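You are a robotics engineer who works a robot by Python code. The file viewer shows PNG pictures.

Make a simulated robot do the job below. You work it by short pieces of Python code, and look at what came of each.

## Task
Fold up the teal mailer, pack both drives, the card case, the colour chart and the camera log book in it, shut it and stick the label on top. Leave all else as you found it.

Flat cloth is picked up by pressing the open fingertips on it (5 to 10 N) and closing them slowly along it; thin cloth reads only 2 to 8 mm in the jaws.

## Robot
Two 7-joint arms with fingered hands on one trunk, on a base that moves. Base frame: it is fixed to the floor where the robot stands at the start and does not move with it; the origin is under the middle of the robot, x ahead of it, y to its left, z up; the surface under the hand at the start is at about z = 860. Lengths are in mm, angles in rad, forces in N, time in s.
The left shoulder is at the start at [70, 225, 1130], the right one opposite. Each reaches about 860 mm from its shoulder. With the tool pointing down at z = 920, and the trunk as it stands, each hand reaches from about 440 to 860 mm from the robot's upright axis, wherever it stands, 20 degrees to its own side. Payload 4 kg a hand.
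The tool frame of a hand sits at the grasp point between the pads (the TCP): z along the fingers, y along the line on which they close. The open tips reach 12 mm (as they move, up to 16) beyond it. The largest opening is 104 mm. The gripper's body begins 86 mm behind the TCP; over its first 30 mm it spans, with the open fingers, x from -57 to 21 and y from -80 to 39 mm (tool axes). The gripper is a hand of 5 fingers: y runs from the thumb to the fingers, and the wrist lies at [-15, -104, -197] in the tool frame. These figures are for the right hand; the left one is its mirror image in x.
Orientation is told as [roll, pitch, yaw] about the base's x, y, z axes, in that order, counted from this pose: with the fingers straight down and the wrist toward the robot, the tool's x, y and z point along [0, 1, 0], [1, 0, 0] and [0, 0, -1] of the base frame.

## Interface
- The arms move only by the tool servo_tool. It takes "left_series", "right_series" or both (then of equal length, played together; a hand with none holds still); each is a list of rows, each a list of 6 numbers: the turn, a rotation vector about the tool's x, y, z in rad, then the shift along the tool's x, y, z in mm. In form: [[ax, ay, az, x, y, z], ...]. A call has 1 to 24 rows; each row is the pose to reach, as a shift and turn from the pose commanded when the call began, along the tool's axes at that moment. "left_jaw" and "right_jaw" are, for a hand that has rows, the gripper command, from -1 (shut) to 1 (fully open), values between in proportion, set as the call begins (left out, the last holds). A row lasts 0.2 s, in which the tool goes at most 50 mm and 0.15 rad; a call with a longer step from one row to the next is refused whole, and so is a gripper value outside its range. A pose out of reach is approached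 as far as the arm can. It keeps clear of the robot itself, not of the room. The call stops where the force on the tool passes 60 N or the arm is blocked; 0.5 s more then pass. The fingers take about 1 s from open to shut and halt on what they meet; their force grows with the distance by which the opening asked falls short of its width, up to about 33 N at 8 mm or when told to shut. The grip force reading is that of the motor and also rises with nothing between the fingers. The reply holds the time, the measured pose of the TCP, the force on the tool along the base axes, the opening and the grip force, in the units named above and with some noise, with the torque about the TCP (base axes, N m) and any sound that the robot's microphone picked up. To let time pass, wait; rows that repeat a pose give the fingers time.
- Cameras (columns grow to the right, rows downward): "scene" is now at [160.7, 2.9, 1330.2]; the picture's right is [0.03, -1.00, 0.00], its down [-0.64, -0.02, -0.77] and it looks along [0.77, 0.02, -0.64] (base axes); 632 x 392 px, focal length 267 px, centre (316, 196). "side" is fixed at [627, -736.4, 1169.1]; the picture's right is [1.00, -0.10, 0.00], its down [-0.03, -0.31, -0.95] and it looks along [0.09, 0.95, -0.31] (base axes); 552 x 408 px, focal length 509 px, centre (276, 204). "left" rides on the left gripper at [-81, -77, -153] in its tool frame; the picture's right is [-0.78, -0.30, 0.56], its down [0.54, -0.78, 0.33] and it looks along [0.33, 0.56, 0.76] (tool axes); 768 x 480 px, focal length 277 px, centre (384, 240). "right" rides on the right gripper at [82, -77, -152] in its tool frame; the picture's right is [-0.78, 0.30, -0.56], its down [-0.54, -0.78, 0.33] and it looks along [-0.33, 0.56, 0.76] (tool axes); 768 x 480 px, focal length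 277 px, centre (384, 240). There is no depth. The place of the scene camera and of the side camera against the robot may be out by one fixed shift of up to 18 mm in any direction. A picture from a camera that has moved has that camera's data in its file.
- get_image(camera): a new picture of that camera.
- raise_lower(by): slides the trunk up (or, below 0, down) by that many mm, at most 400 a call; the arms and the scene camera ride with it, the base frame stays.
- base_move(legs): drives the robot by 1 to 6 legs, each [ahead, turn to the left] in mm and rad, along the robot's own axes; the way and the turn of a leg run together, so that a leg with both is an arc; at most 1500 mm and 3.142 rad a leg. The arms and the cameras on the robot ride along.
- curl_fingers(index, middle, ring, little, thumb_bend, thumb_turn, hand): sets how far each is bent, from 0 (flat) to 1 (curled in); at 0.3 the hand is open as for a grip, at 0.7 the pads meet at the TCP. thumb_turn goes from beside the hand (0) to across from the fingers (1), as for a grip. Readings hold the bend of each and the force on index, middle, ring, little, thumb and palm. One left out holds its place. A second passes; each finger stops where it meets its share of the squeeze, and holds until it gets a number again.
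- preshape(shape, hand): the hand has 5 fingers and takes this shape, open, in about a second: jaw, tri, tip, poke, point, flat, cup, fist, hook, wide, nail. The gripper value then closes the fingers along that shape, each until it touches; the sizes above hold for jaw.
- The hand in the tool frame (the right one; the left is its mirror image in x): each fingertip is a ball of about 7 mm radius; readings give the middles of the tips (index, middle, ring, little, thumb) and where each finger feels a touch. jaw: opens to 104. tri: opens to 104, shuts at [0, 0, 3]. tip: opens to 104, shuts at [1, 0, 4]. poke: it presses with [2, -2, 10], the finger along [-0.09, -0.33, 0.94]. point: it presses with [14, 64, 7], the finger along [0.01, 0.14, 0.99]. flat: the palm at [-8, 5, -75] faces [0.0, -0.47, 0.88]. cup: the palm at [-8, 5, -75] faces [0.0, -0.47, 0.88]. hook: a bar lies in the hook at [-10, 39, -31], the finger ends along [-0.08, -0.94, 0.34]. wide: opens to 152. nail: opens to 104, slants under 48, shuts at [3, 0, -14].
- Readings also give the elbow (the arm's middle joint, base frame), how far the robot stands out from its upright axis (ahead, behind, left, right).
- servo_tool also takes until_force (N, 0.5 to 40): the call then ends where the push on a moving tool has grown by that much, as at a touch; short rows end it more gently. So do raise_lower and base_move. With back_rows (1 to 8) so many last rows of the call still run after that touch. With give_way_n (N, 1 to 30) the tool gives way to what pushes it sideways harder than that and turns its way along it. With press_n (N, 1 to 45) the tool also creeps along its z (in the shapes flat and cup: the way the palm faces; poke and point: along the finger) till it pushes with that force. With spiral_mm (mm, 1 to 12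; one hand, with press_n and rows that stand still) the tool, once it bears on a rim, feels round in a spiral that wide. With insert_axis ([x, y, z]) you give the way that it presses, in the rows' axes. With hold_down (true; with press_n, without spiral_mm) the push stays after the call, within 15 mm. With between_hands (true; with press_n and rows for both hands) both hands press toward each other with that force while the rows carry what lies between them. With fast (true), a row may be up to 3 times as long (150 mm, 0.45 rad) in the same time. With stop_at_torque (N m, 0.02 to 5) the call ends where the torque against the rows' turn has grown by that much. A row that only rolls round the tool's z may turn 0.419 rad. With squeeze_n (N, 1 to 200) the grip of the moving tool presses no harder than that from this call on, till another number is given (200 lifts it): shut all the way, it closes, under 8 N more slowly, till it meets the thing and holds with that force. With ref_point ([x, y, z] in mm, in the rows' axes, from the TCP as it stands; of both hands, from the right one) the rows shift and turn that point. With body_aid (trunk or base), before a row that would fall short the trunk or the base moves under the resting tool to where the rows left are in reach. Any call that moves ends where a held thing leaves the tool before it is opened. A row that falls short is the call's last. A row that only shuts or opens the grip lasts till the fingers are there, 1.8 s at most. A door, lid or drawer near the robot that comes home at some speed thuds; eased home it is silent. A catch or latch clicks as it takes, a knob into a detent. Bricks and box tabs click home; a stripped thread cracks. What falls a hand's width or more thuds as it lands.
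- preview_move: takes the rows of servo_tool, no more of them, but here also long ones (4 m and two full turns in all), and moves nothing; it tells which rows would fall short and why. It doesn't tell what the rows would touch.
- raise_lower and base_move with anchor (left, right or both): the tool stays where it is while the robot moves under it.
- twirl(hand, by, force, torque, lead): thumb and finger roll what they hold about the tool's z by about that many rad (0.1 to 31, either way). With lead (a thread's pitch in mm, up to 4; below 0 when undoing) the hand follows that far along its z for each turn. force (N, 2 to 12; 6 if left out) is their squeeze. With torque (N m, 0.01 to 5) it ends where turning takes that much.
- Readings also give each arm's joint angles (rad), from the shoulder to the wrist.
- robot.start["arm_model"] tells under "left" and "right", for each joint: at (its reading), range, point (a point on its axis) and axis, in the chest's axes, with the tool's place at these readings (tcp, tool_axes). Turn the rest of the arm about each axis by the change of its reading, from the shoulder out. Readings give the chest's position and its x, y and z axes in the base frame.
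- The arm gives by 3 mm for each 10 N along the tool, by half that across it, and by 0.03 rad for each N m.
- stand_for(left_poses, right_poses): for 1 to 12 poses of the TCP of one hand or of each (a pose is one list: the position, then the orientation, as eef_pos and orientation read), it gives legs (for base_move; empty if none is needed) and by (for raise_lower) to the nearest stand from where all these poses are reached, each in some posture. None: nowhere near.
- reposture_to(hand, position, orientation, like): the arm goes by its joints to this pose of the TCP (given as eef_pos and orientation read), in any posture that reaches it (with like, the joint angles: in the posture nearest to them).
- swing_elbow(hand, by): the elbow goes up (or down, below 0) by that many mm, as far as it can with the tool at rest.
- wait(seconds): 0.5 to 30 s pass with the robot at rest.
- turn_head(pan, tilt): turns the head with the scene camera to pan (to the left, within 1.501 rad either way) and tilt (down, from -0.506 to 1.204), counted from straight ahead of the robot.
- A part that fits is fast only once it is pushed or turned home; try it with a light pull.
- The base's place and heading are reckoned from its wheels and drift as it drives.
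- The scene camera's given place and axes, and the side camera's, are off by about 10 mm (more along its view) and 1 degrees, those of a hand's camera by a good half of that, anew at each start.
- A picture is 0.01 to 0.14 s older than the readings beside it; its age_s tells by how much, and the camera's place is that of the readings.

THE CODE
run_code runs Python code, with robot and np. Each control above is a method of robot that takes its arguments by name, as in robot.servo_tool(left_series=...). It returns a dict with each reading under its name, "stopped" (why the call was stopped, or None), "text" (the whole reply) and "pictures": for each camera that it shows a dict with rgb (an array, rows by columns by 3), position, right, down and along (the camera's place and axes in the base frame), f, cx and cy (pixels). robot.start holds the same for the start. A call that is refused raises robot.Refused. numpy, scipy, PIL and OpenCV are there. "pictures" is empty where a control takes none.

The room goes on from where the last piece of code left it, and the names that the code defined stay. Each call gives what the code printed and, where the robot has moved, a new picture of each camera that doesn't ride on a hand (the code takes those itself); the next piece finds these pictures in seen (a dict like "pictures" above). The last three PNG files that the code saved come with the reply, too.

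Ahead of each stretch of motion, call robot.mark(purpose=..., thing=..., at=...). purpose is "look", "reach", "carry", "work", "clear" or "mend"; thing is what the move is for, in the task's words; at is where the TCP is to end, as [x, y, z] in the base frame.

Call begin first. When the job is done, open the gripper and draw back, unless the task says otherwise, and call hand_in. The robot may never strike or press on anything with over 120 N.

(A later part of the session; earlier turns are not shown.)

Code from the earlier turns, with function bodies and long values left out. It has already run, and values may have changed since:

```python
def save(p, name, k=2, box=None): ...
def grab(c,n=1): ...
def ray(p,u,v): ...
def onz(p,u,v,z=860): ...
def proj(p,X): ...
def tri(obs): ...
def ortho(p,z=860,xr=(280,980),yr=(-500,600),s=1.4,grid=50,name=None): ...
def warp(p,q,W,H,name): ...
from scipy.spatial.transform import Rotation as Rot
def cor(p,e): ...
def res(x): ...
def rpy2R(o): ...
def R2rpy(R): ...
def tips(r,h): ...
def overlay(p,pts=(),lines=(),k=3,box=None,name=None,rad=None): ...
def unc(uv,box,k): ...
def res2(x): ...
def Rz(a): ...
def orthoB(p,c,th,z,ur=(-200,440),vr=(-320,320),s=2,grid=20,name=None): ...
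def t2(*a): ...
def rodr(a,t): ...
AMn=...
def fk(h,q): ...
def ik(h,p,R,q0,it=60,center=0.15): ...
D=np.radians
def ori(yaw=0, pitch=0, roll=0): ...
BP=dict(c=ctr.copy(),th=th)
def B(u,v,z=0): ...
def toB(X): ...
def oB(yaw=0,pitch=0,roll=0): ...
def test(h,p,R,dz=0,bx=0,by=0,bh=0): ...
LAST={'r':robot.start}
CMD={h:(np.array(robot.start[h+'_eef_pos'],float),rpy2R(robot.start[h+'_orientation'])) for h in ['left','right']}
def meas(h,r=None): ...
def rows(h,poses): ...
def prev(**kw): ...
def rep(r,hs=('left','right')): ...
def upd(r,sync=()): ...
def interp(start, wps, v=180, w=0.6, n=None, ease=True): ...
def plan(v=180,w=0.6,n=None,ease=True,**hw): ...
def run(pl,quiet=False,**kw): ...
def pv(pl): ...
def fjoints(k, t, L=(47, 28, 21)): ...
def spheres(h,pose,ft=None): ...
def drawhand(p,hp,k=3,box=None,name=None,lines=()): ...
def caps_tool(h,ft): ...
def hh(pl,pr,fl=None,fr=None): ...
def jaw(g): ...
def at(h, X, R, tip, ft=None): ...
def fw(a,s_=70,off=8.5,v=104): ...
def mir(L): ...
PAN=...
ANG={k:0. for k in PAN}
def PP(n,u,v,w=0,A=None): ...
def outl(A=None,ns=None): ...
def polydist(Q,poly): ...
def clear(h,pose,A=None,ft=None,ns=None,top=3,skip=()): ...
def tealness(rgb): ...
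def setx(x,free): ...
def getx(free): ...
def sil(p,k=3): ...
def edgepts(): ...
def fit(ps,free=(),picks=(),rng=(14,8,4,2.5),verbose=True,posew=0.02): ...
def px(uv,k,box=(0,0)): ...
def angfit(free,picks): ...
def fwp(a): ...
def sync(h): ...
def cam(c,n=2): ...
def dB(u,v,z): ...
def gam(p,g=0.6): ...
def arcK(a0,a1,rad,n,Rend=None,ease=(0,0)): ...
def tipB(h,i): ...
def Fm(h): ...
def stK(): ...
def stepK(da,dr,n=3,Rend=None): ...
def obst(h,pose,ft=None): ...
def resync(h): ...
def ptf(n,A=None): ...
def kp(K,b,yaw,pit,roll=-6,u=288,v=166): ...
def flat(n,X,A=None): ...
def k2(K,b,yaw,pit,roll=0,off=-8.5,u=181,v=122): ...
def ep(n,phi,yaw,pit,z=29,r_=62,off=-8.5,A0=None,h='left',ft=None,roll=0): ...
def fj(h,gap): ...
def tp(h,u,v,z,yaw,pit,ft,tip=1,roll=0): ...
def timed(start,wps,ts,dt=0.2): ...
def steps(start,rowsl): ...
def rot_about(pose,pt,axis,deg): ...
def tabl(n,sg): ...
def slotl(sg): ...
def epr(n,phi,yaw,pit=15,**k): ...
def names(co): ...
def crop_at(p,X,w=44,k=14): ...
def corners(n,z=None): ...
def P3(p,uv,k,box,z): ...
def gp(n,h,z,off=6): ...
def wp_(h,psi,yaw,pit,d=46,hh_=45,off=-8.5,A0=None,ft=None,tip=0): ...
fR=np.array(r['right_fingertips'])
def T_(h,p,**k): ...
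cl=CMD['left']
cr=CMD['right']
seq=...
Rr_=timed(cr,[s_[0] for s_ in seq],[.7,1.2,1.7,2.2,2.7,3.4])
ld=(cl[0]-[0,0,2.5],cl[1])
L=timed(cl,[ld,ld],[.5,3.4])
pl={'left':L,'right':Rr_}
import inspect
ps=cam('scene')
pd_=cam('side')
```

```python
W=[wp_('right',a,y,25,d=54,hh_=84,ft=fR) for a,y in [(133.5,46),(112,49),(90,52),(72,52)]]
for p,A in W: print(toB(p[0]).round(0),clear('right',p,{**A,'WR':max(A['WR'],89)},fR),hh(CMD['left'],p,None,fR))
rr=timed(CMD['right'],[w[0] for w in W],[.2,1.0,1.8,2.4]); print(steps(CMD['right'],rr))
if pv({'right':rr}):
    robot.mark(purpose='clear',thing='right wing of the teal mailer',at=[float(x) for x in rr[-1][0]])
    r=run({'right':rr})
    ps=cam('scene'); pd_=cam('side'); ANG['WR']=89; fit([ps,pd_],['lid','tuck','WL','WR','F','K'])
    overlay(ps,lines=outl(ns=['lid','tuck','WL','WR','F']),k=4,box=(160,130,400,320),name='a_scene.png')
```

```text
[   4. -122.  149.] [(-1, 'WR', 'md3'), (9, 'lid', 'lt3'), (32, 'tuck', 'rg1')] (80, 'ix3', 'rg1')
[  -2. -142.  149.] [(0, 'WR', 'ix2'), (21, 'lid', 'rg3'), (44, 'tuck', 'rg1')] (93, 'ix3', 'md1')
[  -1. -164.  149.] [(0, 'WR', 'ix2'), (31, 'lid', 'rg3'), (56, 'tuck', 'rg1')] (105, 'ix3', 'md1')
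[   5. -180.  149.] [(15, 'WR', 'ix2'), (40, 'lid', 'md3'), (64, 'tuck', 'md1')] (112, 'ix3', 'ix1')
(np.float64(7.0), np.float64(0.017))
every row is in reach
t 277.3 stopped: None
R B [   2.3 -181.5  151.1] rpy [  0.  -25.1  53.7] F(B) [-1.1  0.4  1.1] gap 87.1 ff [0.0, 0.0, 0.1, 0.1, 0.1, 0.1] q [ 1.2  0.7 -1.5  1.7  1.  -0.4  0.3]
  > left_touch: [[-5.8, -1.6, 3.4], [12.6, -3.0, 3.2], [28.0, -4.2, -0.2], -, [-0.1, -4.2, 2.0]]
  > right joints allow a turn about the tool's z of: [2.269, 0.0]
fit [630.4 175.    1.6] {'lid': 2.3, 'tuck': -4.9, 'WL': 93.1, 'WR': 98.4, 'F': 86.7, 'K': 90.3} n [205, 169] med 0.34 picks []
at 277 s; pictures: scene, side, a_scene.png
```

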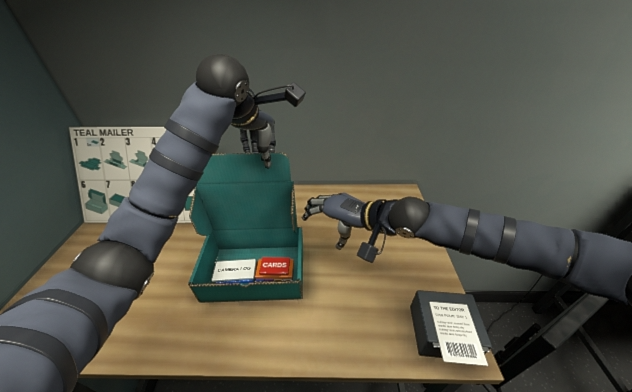

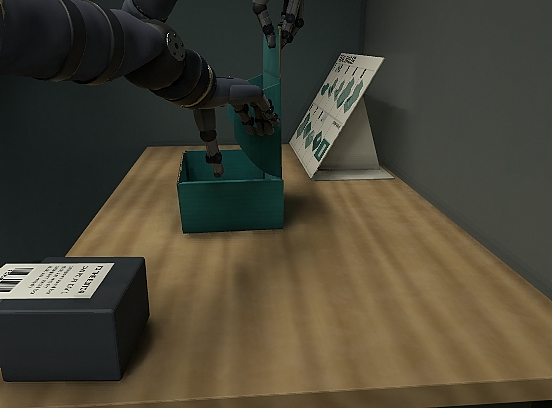

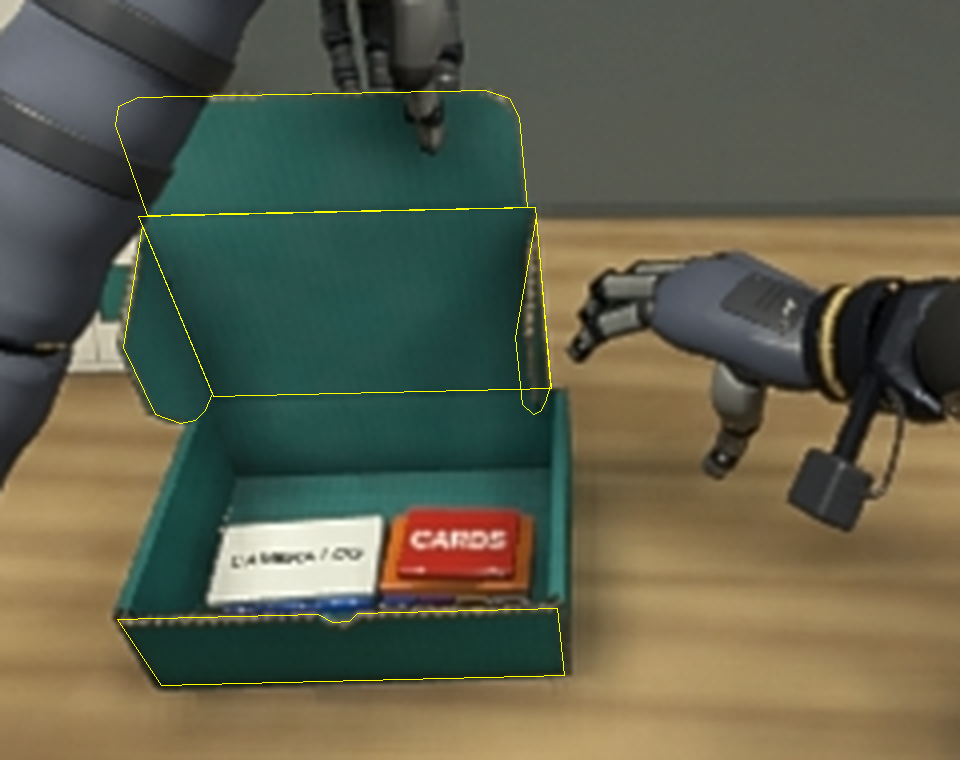

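```python
pr=cam('right'); pl=cam('left')
for a in (88,):
    A={**ANG,'WR':a}
    overlay(ps,lines=outl(A,ns=['WR']),k=8,box=(265,165,330,245),name='a_scene.png')
overlay(pr,lines=outl({**ANG,'WR':88},ns=['lid','tuck','WL','WR','F']),k=1.6,name='a_r.png')
overlay(pl,lines=outl({**ANG,'WR':88},ns=['lid','tuck','WL','WR','F']),k=1.6,name='a_l.png')
```

```text
at 277 s; pictures: a_scene.png, a_r.png, a_l.png
```

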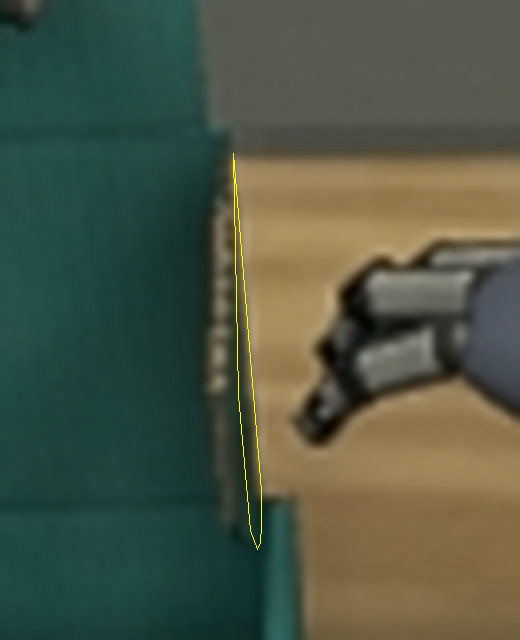

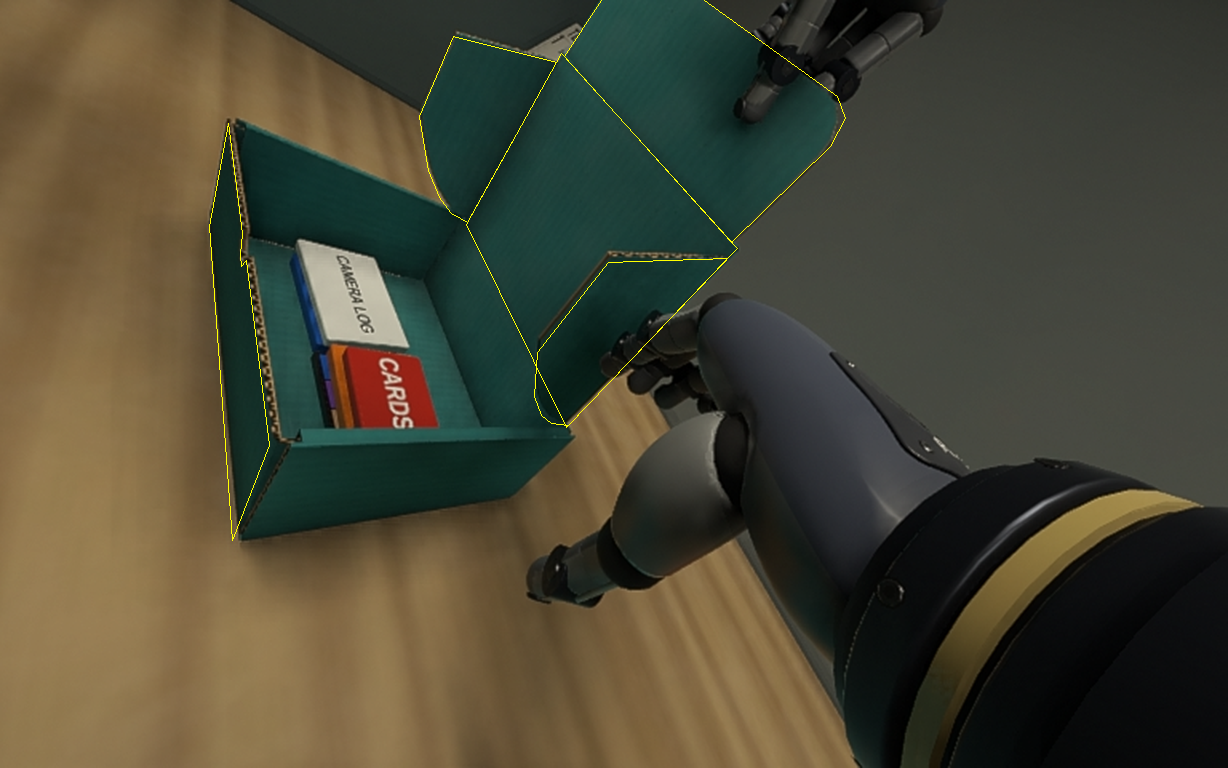

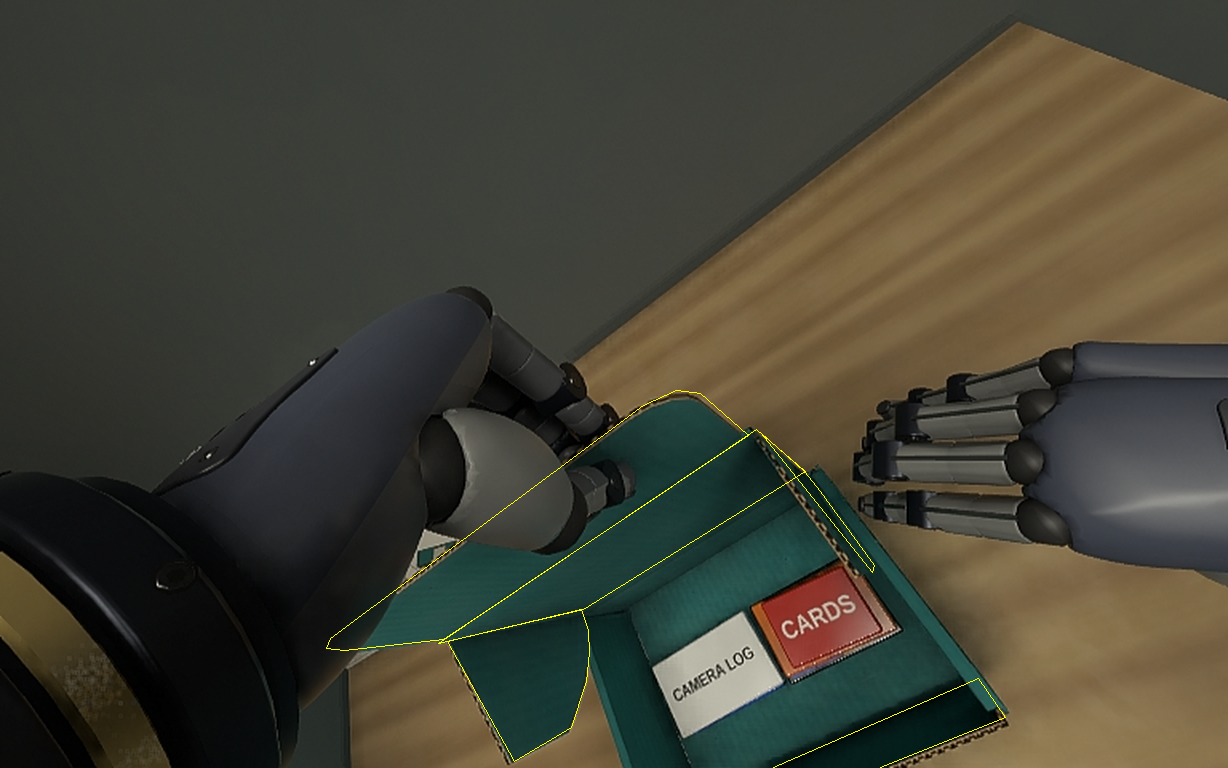

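```python
ANG['WR']=93
fit([ps,pd_,pr,pl],['lid','tuck','WL','WR','F','K'],rng=(6,4,2.5))
fL=np.array(LAST['r']['left_fingertips']); print(fL.round(1)); rep(LAST['r'],('left',))
def frame(n,A):
    R_,t_=ptf(n,A); Z=Rz(BP['th']); return Z@R_, PP(n,0,0,0,A)
A0=dict(ANG); Rt,tt=frame('tuck',A0); pm,Rm_=meas('left')
print('tips in tuck frame',(((fL@Rm_.T+pm)-tt)@Rt-[325,0,0]).round(1))
print('CMD-meas',CMD['left'][0]-pm)
prel=(Rt.T@(pm-tt),Rt.T@Rm_)
def pin(lam,tau):
    A={**A0,'lid':lam,'tuck':tau}; Rt,tt=frame('tuck',A); return (tt+Rt@prel[0],Rt@prel[1]),A
for lam,tau in [(0,10),(-2,30),(-2,55),(0,72),(0,80)]:
    p,A=pin(lam,tau); q,e,mg,pts=test('left',p[0],p[1],170,60,0); print(lam,tau,toB(p[0]).round(0),np.round(e,1),np.round(mg,2),np.round(q,1),hh(p,CMD['right'],fL,fR))
fLo=fL.copy(); fLo[4]=[0,-62,0]
def push(lam,tau,d,pit,yaw=-4,v=-52,ft=None):
    A={**A0,'lid':lam,'tuck':tau}; return at('left',PP('tuck',325+d,v,-8.5,A),oB(yaw,pit),1,fLo if ft is None else ft),A
for a in [(15,85,48,70),(30,92,46,66),(45,96,43,62),(60,101,41,60),(70,101,40,58),(70,101,40,50)]:
    for yw in (-4,-15):
        p,A=push(*a,yaw=yw); q,e,mg,pts=test('left',p[0],p[1],170,60,0); print(a,yw,toB(p[0]).round(0),np.round(e,1),np.round(mg,2),np.round(q,1),clear('left',p,A,fLo,top=2,skip=('ix3','md3','rg3')),pts[3].round(0))
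print(AMn['left']['range'] if 'range' in AMn['left'] else AMn['left'].keys())
```

```text
fit [632. 176.   2.] {'lid': -1.3, 'tuck': -0.5, 'WL': 94.0, 'WR': 100.9, 'F': 85.2, 'K': 92.6} n [213, 163, 186, 196] med 0.62 picks []
[[ -6.1   2.6   4.9]
 [ 13.    1.8   2.5]
 [ 28.1   1.2  -0.2]
 [ 42.6   0.8 -11.7]
 [ -0.4  -9.    2.6]]
t 277.3 stopped: None
L B [ 78.1 -64.  298.3] rpy [-1.3  1.4 -3.3] F(B) [-0.6 -0.3  3.7] gap 0.0 ff [19.7, 7.7, 4.9, 0.0, 32.6, 0.1] q [ 1.1  0.2 -0.6  1.5  0.5 -1.8  0.5]
  > left_touch: [[-5.8, -1.6, 3.4], [12.6, -3.0, 3.2], [28.0, -4.2, -0.2], -, [-0.1, -4.2, 2.0]]
  > right joints allow a turn about the tool's z of: [2.269, 0.0]
tips in tuck frame [[ 49.5 -70.4  -6. ]
 [ 51.5 -51.2  -7.1]
 [ 53.9 -36.1  -7.9]
 [ 65.  -21.4  -9.3]
 [ 52.1 -63.6   4.9]]
CMD-meas [ 2.5   0.98 -2.94]
0 10 [ 63. -64. 298.] 0.0 0.7 [ 1.5  0.6 -1.4  1.8  0.8 -1.3  1.1] (105, 'ix3', 'ix1')
-2 30 [ 52. -64. 293.] 0.0 0.53 [ 1.3  0.7 -1.3  2.   0.3 -1.3  1.2] (99, 'th3', 'ix1')
-2 55 [ 34. -64. 278.] 0.0 0.42 [ 0.8  0.7 -1.1  2.1 -0.5 -1.2  1.3] (71, 'cam', 'cam')
0 72 [ 20. -64. 262.] 0.0 0.53 [ 0.5  0.6 -1.   2.  -1.1 -1.   1.5] (66, 'cam', 'cam')
0 80 [ 17. -64. 255.] 0.0 0.63 [ 0.4  0.6 -1.   1.9 -1.4 -1.   1.7] (74, 'ix3', 'ix1')
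(15, 85, 48, 70) -4 [-23. -65. 233.] 0.0 0.45 [ 0.4  0.6 -1.   2.1 -1.2 -1.   1.6] [(6, 'tuck', 'lt3'), (33, 'WR', 'th3')] [ 237.  402. 1041.]
(15, 85, 48, 70) -15 [-25. -64. 233.] 0.0 0.44 [ 0.2  0.6 -0.7  2.1 -1.3 -0.7  1.7] [(5, 'tuck', 'lt3'), (38, 'WR', 'th3')] [ 192.  407. 1030.]
(30, 92, 46, 66) -4 [-55. -65. 199.] 0.0 0.42 [ 0.3  0.6 -1.   2.1 -1.2 -1.1  1.6] [(10, 'tuck', 'lt3'), (38, 'lid', 'rg2')] [ 211.  406. 1034.]
(30, 92, 46, 66) -15 [-57. -64. 199.] 0.0 0.4 [ 0.1  0.7 -0.8  2.1 -1.3 -0.7  1.7] [(7, 'tuck', 'lt3'), (35, 'lid', 'rg2')] [ 169.  417. 1033.]
(45, 96, 43, 62) -4 [-76. -65. 162.] 0.0 0.43 [ 0.2  0.6 -1.   2.1 -1.3 -1.1  1.6] [(12, 'tuck', 'lt3'), (21, 'F', 'th3')] [ 189.  405. 1028.]
(45, 96, 43, 62) -15 [-79. -64. 162.] 0.0 0.41 [ 0.   0.7 -0.8  2.1 -1.3 -0.7  1.7] [(7, 'tuck', 'lt3'), (22, 'F', 'th3')] [ 150.  419. 1032.]
(60, 101, 41, 60) -4 [-88. -65. 120.] 0.0 0.51 [ 0.1  0.6 -1.   2.  -1.3 -1.   1.7] [(8, 'tuck', 'rg2'), (17, 'lid', 'rg2')] [ 170.  399. 1021.]
(60, 101, 41, 60) -15 [-90. -64. 120.] 0.0 0.49 [-0.   0.6 -0.8  2.  -1.4 -0.7  1.8] [(5, 'tuck', 'rg2'), (14, 'lid', 'rg2')] [ 134.  412. 1026.]
(70, 101, 40, 58) -4 [-91. -65.  93.] 0.0 0.57 [ 0.1  0.6 -1.   1.9 -1.4 -1.   1.7] [(3, 'tuck', 'rg2'), (11, 'F', 'lt3')] [ 163.  394. 1017.]
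(70, 101, 40, 58) -15 [-94. -64.  93.] 0.0 0.55 [-0.   0.6 -0.8  2.  -1.5 -0.7  1.9] [(0, 'tuck', 'rg2'), (9, 'F', 'lt3')] [ 130.  407. 1023.]
(70, 101, 40, 50) -4 [-91. -65.  93.] 0.0 0.47 [ 0.2  0.6 -1.1  2.  -1.1 -1.1  1.6] [(0, 'tuck', 'rg2'), (7, 'lid', 'rg2')] [ 181.  405. 1027.]
(70, 101, 40, 50) -15 [-94. -64.  93.] 0.0 0.45 [ 0.   0.7 -0.9  2.1 -1.1 -0.8  1.6] [(-3, 'tuck', 'rg2'), (4, 'lid', 'rg2')] [ 153.  424. 1036.]
dict_keys(['at', 'rg', 'pt', 'ax', 'tcp', 'R'])
at 277 s; pictures: none, as the robot has not moved
```

```python
overlay(pl,k=5,box=(440,240,640,470),name='a_l.png')
overlay(pr,k=5,box=(300,130,500,290),name='a_r.png')
overlay(ps,k=9,box=(240,170,320,295),name='a_scene.png')
```

```text
at 277 s; pictures: a_l.png, a_r.png, a_scene.png
```

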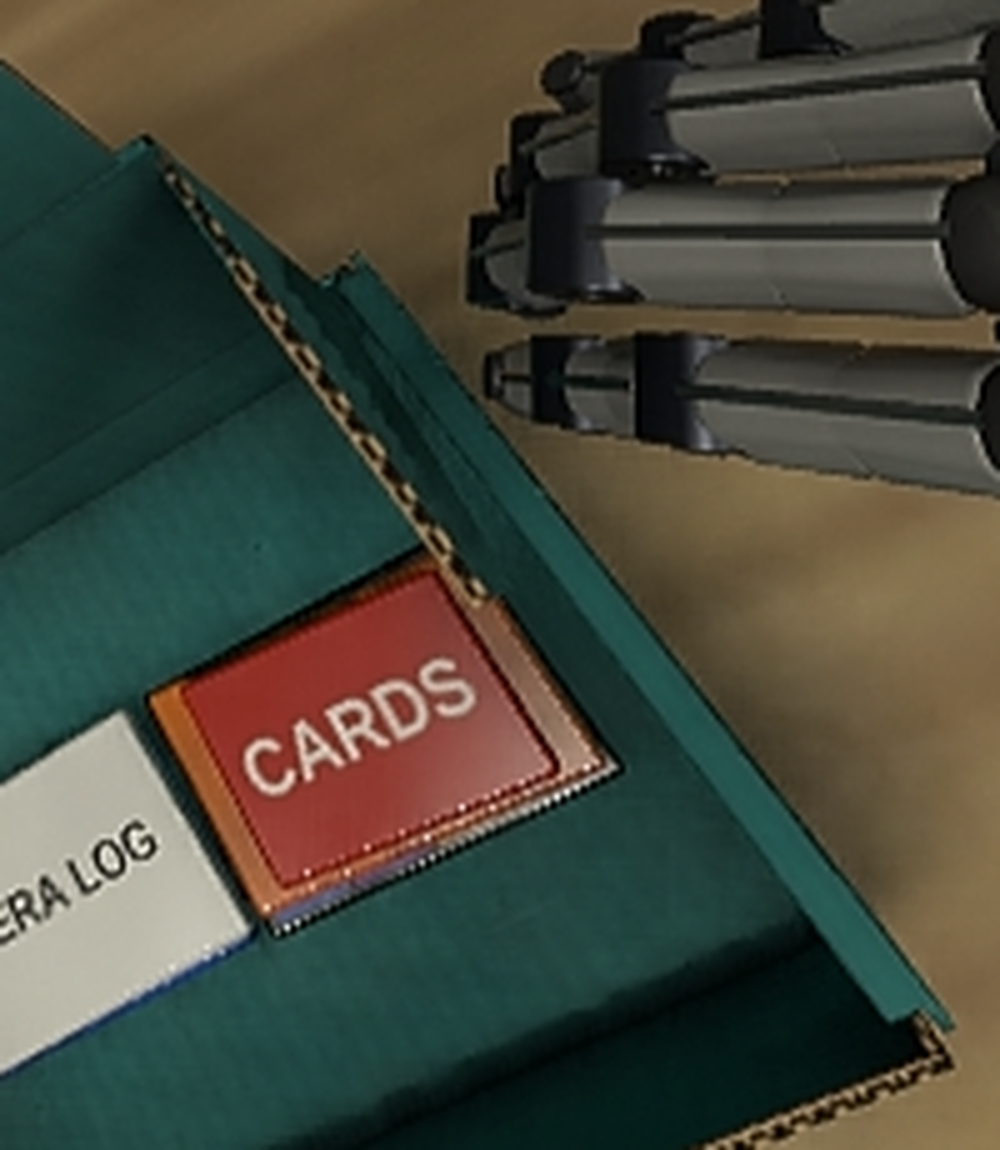

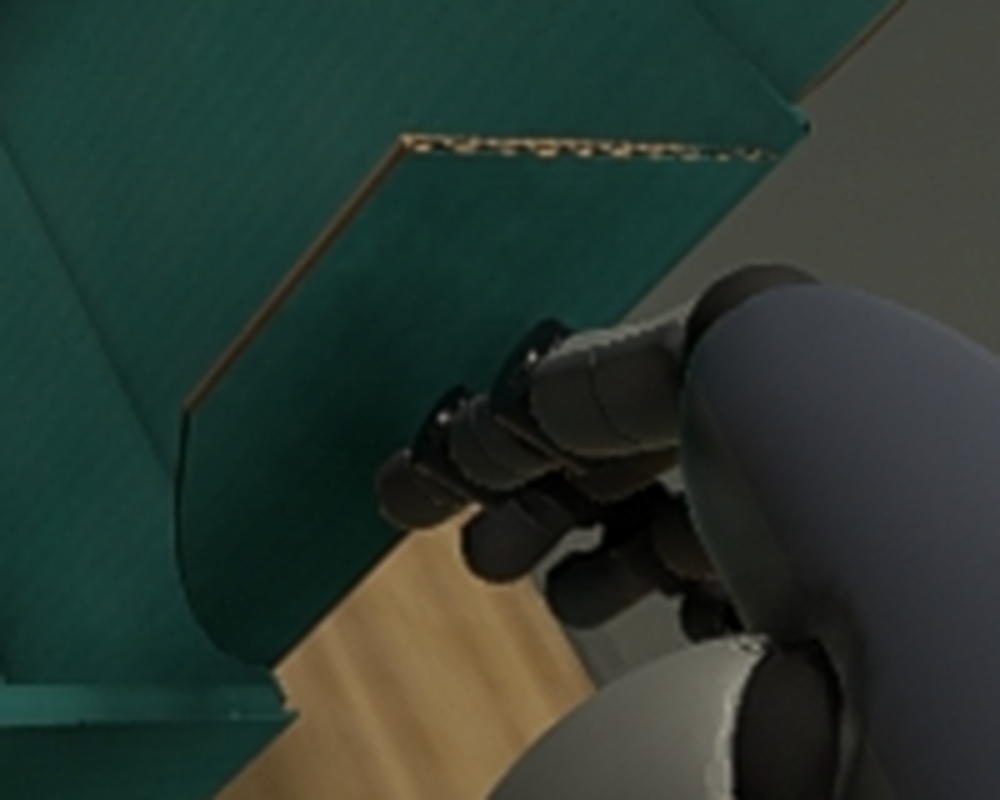

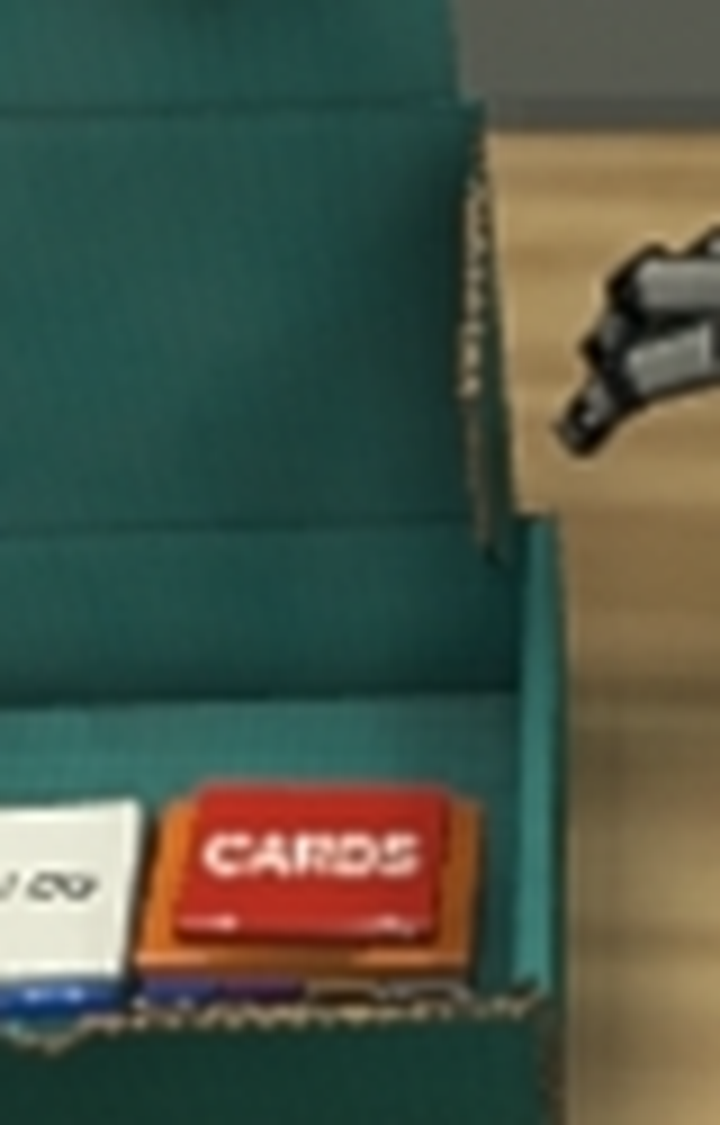

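```python
bl=(440,240,640,470); br=(300,130,500,290); bs=(240,170,320,295)
def ray(p,uv): 
    d=p['along']+(uv[0]-p['cx'])/p['f']*p['right']+(uv[1]-p['cy'])/p['f']*p['down']; return p['position'],d/np.linalg.norm(d)
def tri2(obs):
    A=np.zeros((3,3));b=np.zeros(3)
    for p,uv in obs:
        o,d=ray(p,uv); M=np.eye(3)-np.outer(d,d); A+=M;b+=M@o
    X=np.linalg.solve(A,b); return toB(X).round(1),[np.round(proj(p,X)-uv,1) for p,uv in obs]
def onplane(p,uv,ax,val):
    o,d=ray(p,uv); a=toB(o); b=toB(o+d*100); t=(val-a[ax])/(b[ax]-a[ax]); return (a+t*(b-a)).round(1)
print('wing corner',tri2([(pl,px((480,598),5,bl)),(pr,px((402,141),5,br)),(ps,px((468,392),9,bs))]))
print('wing root',tri2([(pl,px((170,172),5,bl)),(pr,px((775,157),5,br)),(ps,px((478,150),9,bs))]))
print('lid corner',tri2([(pl,px((146,138),5,bl)),(pr,px((808,124),5,br)),(ps,px((484,103),9,bs))]))
print('wing corner2',tri2([(pr,px((187,411),5,br)),(ps,px((483,540),9,bs))]))
print('left cam: wing root',onplane(pl,px((170,172),5,bl),2,237),'corner',onplane(pl,px((480,598),5,bl),2,211.5))
print('scene: wing root',onplane(ps,px((478,150),9,bs),2,237),'corner',onplane(ps,px((468,392),9,bs),2,211.5))
print('drive edge L',[onplane(pl,px(q,5,bl),2,21) for q in [(603,765),(500,602)]],'scene',[onplane(ps,px(q,9,bs),2,21) for q in [(482,802),(472,955)]])
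print('wall inner top L',[onplane(pl,px(q,5,bl),2,85) for q in [(890,1018),(335,290)]],'scene',[onplane(ps,px(q,9,bs),2,85) for q in [(527,520),(520,985)]])
print('wall foot L',[onplane(pl,px(q,5,bl),2,3) for q in [(812,920),(640,710)]],'scene',[onplane(ps,px(q,9,bs),2,3) for q in [(519,692),(514,960)]])
```

```text
wing corner (array([   1.9, -112.7,  209.7]), [array([ 0.1, -0.6]), array([-1. , -0.5]), array([ 0.1, -0.1])])
wing root (array([  70.1, -114.8,  235.2]), [array([ 1.7, -0.3]), array([-4. , -0.2]), array([ 0.4, -1.3])])
lid corner (array([  74. , -115.3,  244.2]), [array([ 1.1, -0.5]), array([-0.4,  0.1]), array([-0.3, -0.2])])
wing corner2 (array([   4.5, -112.5,  153.6]), [array([-0.3,  0. ]), array([ 0. , -0.1])])
left cam: wing root [  70.  -113.8  237. ] corner [   1.5 -112.5  211.5]
scene: wing root [  62.7 -114.4  237. ] corner [  -0.4 -112.7  211.5]
drive edge L [array([-37.1, -99. ,  21. ]), array([   1.7, -101.8,   21. ])] scene [array([  20.1, -103.1,   21. ]), array([ -32.8, -102.2,   21. ])]
wall inner top L [array([ -83.1, -119. ,   85. ]), array([  73.6, -117.9,   85. ])] scene [array([  75.4, -118.8,   85. ]), array([ -84.1, -120.6,   85. ])]
wall foot L [array([ -81. , -115.7,    3. ]), array([ -32.1, -113. ,    3. ])] scene [array([  76.5, -111.9,    3. ]), array([ -23.1, -112.9,    3. ])]
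at 277 s; pictures: none, as the robot has not moved
```

```python
ray2=ray
def ray(p,u,v):
    d=p['along']+(u-p['cx'])/p['f']*p['right']+(v-p['cy'])/p['f']*p['down']; return d/np.linalg.norm(d)
def tri2(obs):
    X,e=tri([(p,*uv) for p,uv in obs]); return toB(X).round(1),e
def onplane(p,uv,ax,val):
    o=p['position'];d=ray(p,*uv); a=toB(o); b=toB(o+d*100); t=(val-a[ax])/(b[ax]-a[ax]); return (a+t*(b-a)).round(1)
BP['c']=np.array([631.2,175.5]); BP['th']=D(1.8); ANG.update(lid=2.0,tuck=-4.5,WL=93,WR=92,F=86.5,K=90.5)
A0=dict(ANG); Rt,tt=frame('tuck',A0); prel=(Rt.T@(pm-tt),Rt.T@Rm_)
print('tips in tuck frame',(((fL@Rm_.T+pm)-tt)@Rt-[325,0,0]).round(1))
fR=np.array(LAST['r']['right_fingertips']); print(fR.round(1))
def lidp(lam,s,v,yaw,pit,off=-8.5,tau=100,h='right',ft=None,tip=0):
    A={**A0,'lid':lam,'tuck':tau}; return at(h,PP('lid',165+s,v,off,A),oB(yaw,pit),tip,fR if ft is None else ft),A
for lam,(tau,d,pt) in [(45,(96,43,64)),(70,(101,40,62)),(90,None or (90,40,62))]:
    pL=push(min(lam,70),tau if lam<80 else 101,d,pt)[0]
    for yw,pit in [(54,20),(70,20),(70,35),(80,25)]:
        p,A=lidp(lam,110,-62,yw,pit,tau=tau); q,e,mg,pts=test('right',p[0],p[1],170,60,0)
        print(lam,yw,pit,toB(p[0]).round(0),np.round(e,1),np.round(mg,2),np.round(q,1),clear('right',p,A,fR,top=2,skip=('ix3',)),hh(pL,p,fLo,fR))
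print(AMn['right']['rg'],AMn['left']['rg'])
```

```text
tips in tuck frame [[ 49.8 -69.7  -4.9]
 [ 51.9 -50.6  -5.8]
 [ 54.3 -35.4  -6.6]
 [ 65.5 -20.7  -7.4]
 [ 51.9 -63.    6.1]]
[[  6.3  50.8   4. ]
 [-10.6  51.5   4.5]
 [-26.5  51.6   0.8]
 [-42.1  50.4 -16. ]
 [  0.4 -51.7   3.2]]
45 54 20 [ -15. -105.  154.] 0.0 0.83 [ 1.   0.4 -1.2  1.7  0.9 -0.7  0.2] [(10, 'lid', 'md3'), (22, 'WR', 'th3')] (55, 'ix2', 'ix1')
45 70 20 [  -2. -110.  154.] 0.0 0.79 [ 1.   0.4 -1.1  1.5  1.4 -0.8 -0.5] [(11, 'lid', 'md3'), (29, 'tuck', 'ix2')] (59, 'ix3', 'ix3')
45 70 35 [  -0. -105.  141.] 0.0 0.82 [ 0.8  0.4 -1.1  1.4  1.7 -0.5 -0.9] [(11, 'lid', 'md3'), (22, 'PR', 'th3')] (56, 'ix2', 'ix1')
45 80 25 [   7. -110.  149.] 0.0 0.71 [ 0.9  0.3 -1.   1.3  1.7 -0.9 -0.9] [(12, 'lid', 'md3'), (30, 'tuck', 'ix2')] (59, 'ix3', 'ix3')
70 54 20 [ -43. -105.  115.] 0.0 0.78 [ 0.9  0.5 -1.3  1.7  0.7 -0.7  0.3] [(5, 'lid', 'md3'), (12, 'PR', 'th3')] (53, 'ix2', 'ix3')
70 70 20 [ -30. -110.  115.] 0.0 0.84 [ 0.9  0.4 -1.2  1.5  1.4 -0.7 -0.4] [(5, 'lid', 'md3'), (22, 'PR', 'th3')] (53, 'ix2', 'ix3')
70 70 35 [ -29. -105.  103.] 0.0 0.85 [ 0.8  0.4 -1.1  1.5  1.7 -0.5 -1. ] [(5, 'lid', 'md3'), (8, 'SR', 'th3')] (53, 'ix2', 'ix3')
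70 80 25 [ -22. -110.  111.] 0.0 0.76 [ 0.8  0.4 -1.   1.4  1.7 -0.8 -0.9] [(5, 'lid', 'md3'), (20, 'PR', 'th3')] (53, 'ix2', 'ix3')
90 54 20 [ -53. -105.   78.] 0.0 0.81 [ 0.8  0.5 -1.3  1.7  0.7 -0.6  0.3] [(0, 'lid', 'md3'), (9, 'SR', 'th3')] (34, 'ix2', 'ix1')
90 70 20 [ -40. -110.   78.] 0.0 0.84 [ 0.9  0.4 -1.3  1.5  1.4 -0.6 -0.5] [(0, 'lid', 'md3'), (20, 'SR', 'th3')] (39, 'ix2', 'ix1')
90 70 35 [ -38. -105.   66.] 0.0 0.6 [ 1.2  0.4 -2.   1.4  0.8  0.3  0.4] [(0, 'lid', 'md3'), (8, 'SR', 'th3')] (35, 'ix2', 'ix1')
90 80 25 [ -31. -110.   74.] 0.0 0.75 [ 0.8  0.3 -1.   1.3  1.7 -0.8 -1. ] [(0, 'lid', 'md3'), (20, 'SR', 'th3')] (39, 'ix3', 'ix2')
[[-1.15  2.97]
 [-0.4   2.57]
 [-2.57  2.57]
 [ 0.03  2.51]
 [-2.86  2.86]
 [-2.01  2.01]
 [-3.    3.  ]] [[-1.15  2.97]
 [-0.4   2.57]
 [-2.57  2.57]
 [ 0.03  2.51]
 [-2.86  2.86]
 [-2.01  2.01]
 [-3.    3.  ]]
at 277 s; pictures: none, as the robot has not moved
```

```python
from scipy.interpolate import PchipInterpolator as PI
ts=[0,.4,1.0,1.8,2.6,3.2]; lam=PI(ts,[2,1,-2,-3,-1,1]); tau=PI([-1]+ts+[4],[-4.5,-4.5,1,16,42,66,75,75]); lead=PI(ts,[0,4,5,2,0,0])
vax=Rz(BP['th'])@np.array([0,1.,0]); rr=[]; dp0=CMD['left'][0]-pm; dR0=Rot.from_matrix(CMD['left'][1]@Rm_.T).as_rotvec()
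for t in np.arange(.2,3.21,.2):
    p,A=pin(float(lam(t)),float(tau(t))); p=rot_about(p,p[0],vax,-float(lead(t))); w=max(0,1-t/1.6)
    rr.append((p[0]+dp0*w,Rot.from_rotvec(dR0*w).as_matrix()@p[1]))
print(steps(CMD['left'],rr),min(hh(p,CMD['right'],fL,fR) for p in rr))
if pv({'left':rr}):
    robot.mark(purpose='work',thing='tuck flap of the teal mailer',at=[float(x) for x in rr[-1][0]])
    r=run({'left':rr})
    ps=cam('scene'); pd_=cam('side'); pr=cam('right'); ANG.update(lid=1,tuck=75); fit([ps,pd_],['lid','tuck','F','K'])
    overlay(pd_,lines=outl(ns=['lid','tuck','WL','WR','F']),k=3,box=(100,0,400,260),name='a_side.png')
    overlay(pr,lines=outl(ns=['lid','tuck','WL','WR','F']),k=1.5,name='a_r.png')
```

```text
(np.float64(7.8), np.float64(0.113)) (62, 'cam', 'cam')
every row is in reach
!! lag left [-4.6 -2.6  3. ]
t 280.9 stopped: None
L B [ 19.9 -65.8 262.5] rpy [ 22.9 -76.3 -22.9] F(B) [-2.  -1.8  6.4] gap 0.0 ff [18.8, 5.7, 7.5, 2.3, 29.5, 0.0] q [ 0.3  0.4 -0.7  1.9 -1.4 -0.7  1.6]
  > left_touch: [[-5.7, -1.0, 3.7], [10.4, -1.1, 3.0], [26.8, -3.3, 0.1], [41.9, -3.2, -12.8], [0.7, -3.1, 2.3]]
  > left joints allow a turn about the tool's z of: [5.061, -1.222]
fit [627.4 170.3   5.6] {'lid': 15.9, 'tuck': 75.0, 'F': 90.3, 'K': 83.5} n [182, 282] med 0.51 picks []
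at 281 s; pictures: scene, side, a_side.png, a_r.png
```

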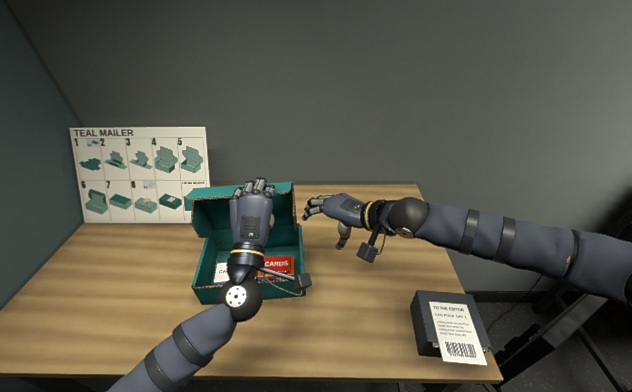

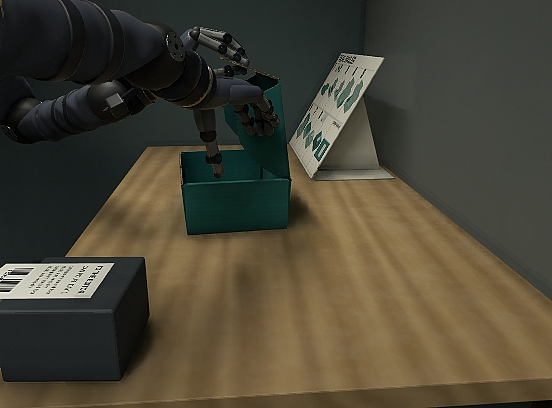

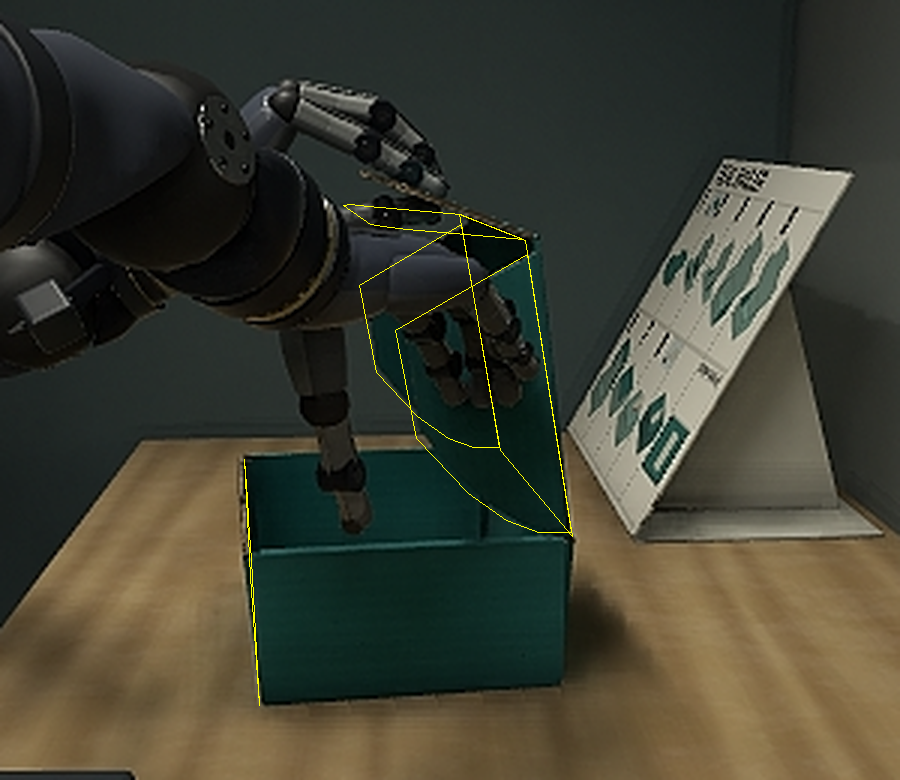

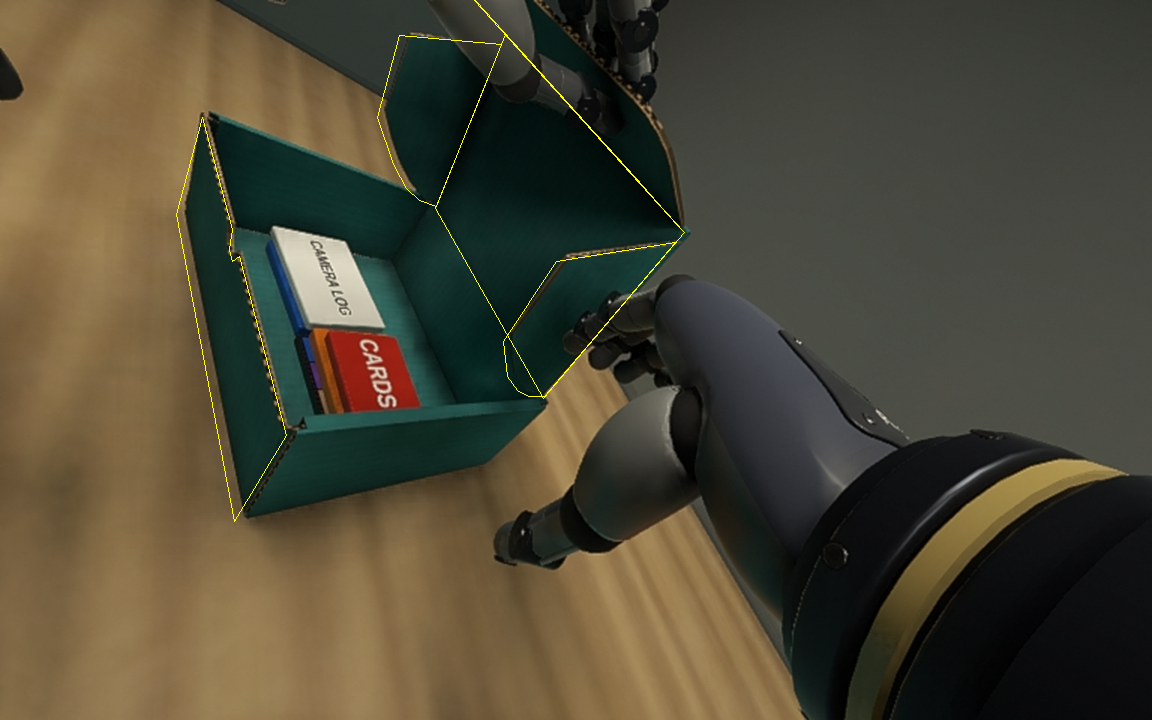

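```python
pl=cam('left')
ANG.update(lid=8,tuck=60,K=87,F=87); BP['c']=np.array([630.,171]); BP['th']=D(5.6)
fit([ps,pd_,pr,pl],['lid','tuck','F','K'],rng=(8,5,3,2.5))
overlay(pd_,lines=outl(ns=['lid','tuck','base','F','K']),k=4,box=(150,10,330,250),name='a_side.png')
overlay(ps,lines=outl(ns=['lid','tuck','base','F','WL']),k=5,box=(170,160,330,320),name='a_scene.png')
overlay(pl,lines=outl(ns=['lid','tuck','WL','WR','F']),k=1.5,name='a_l.png')
fL=np.array(LAST['r']['left_fingertips']); Rt,tt=frame('tuck',ANG); pm,Rm_=meas('left')
print('tips in tuck frame',(((fL@Rm_.T+pm)-tt)@Rt-[325,0,0]).round(1)); print(Rt.T@Rm_)
```

```text
fit [632.4 173.9   5.2] {'lid': 11.8, 'tuck': 62.6, 'F': 86.1, 'K': 86.4} n [206, 212, 214, 18] med 0.69 picks []
tips in tuck frame [[ 50.  -72.3  -6.3]
 [ 48.9 -56.1  -7. ]
 [ 51.4 -38.6  -7.1]
 [ 62.3 -22.1  -7.5]
 [ 50.5 -64.    4.3]]
[[-0.07  0.12 -0.99]
 [ 0.99 -0.11 -0.08]
 [-0.12 -0.99 -0.11]]
at 281 s; pictures: a_side.png, a_scene.png, a_l.png
```

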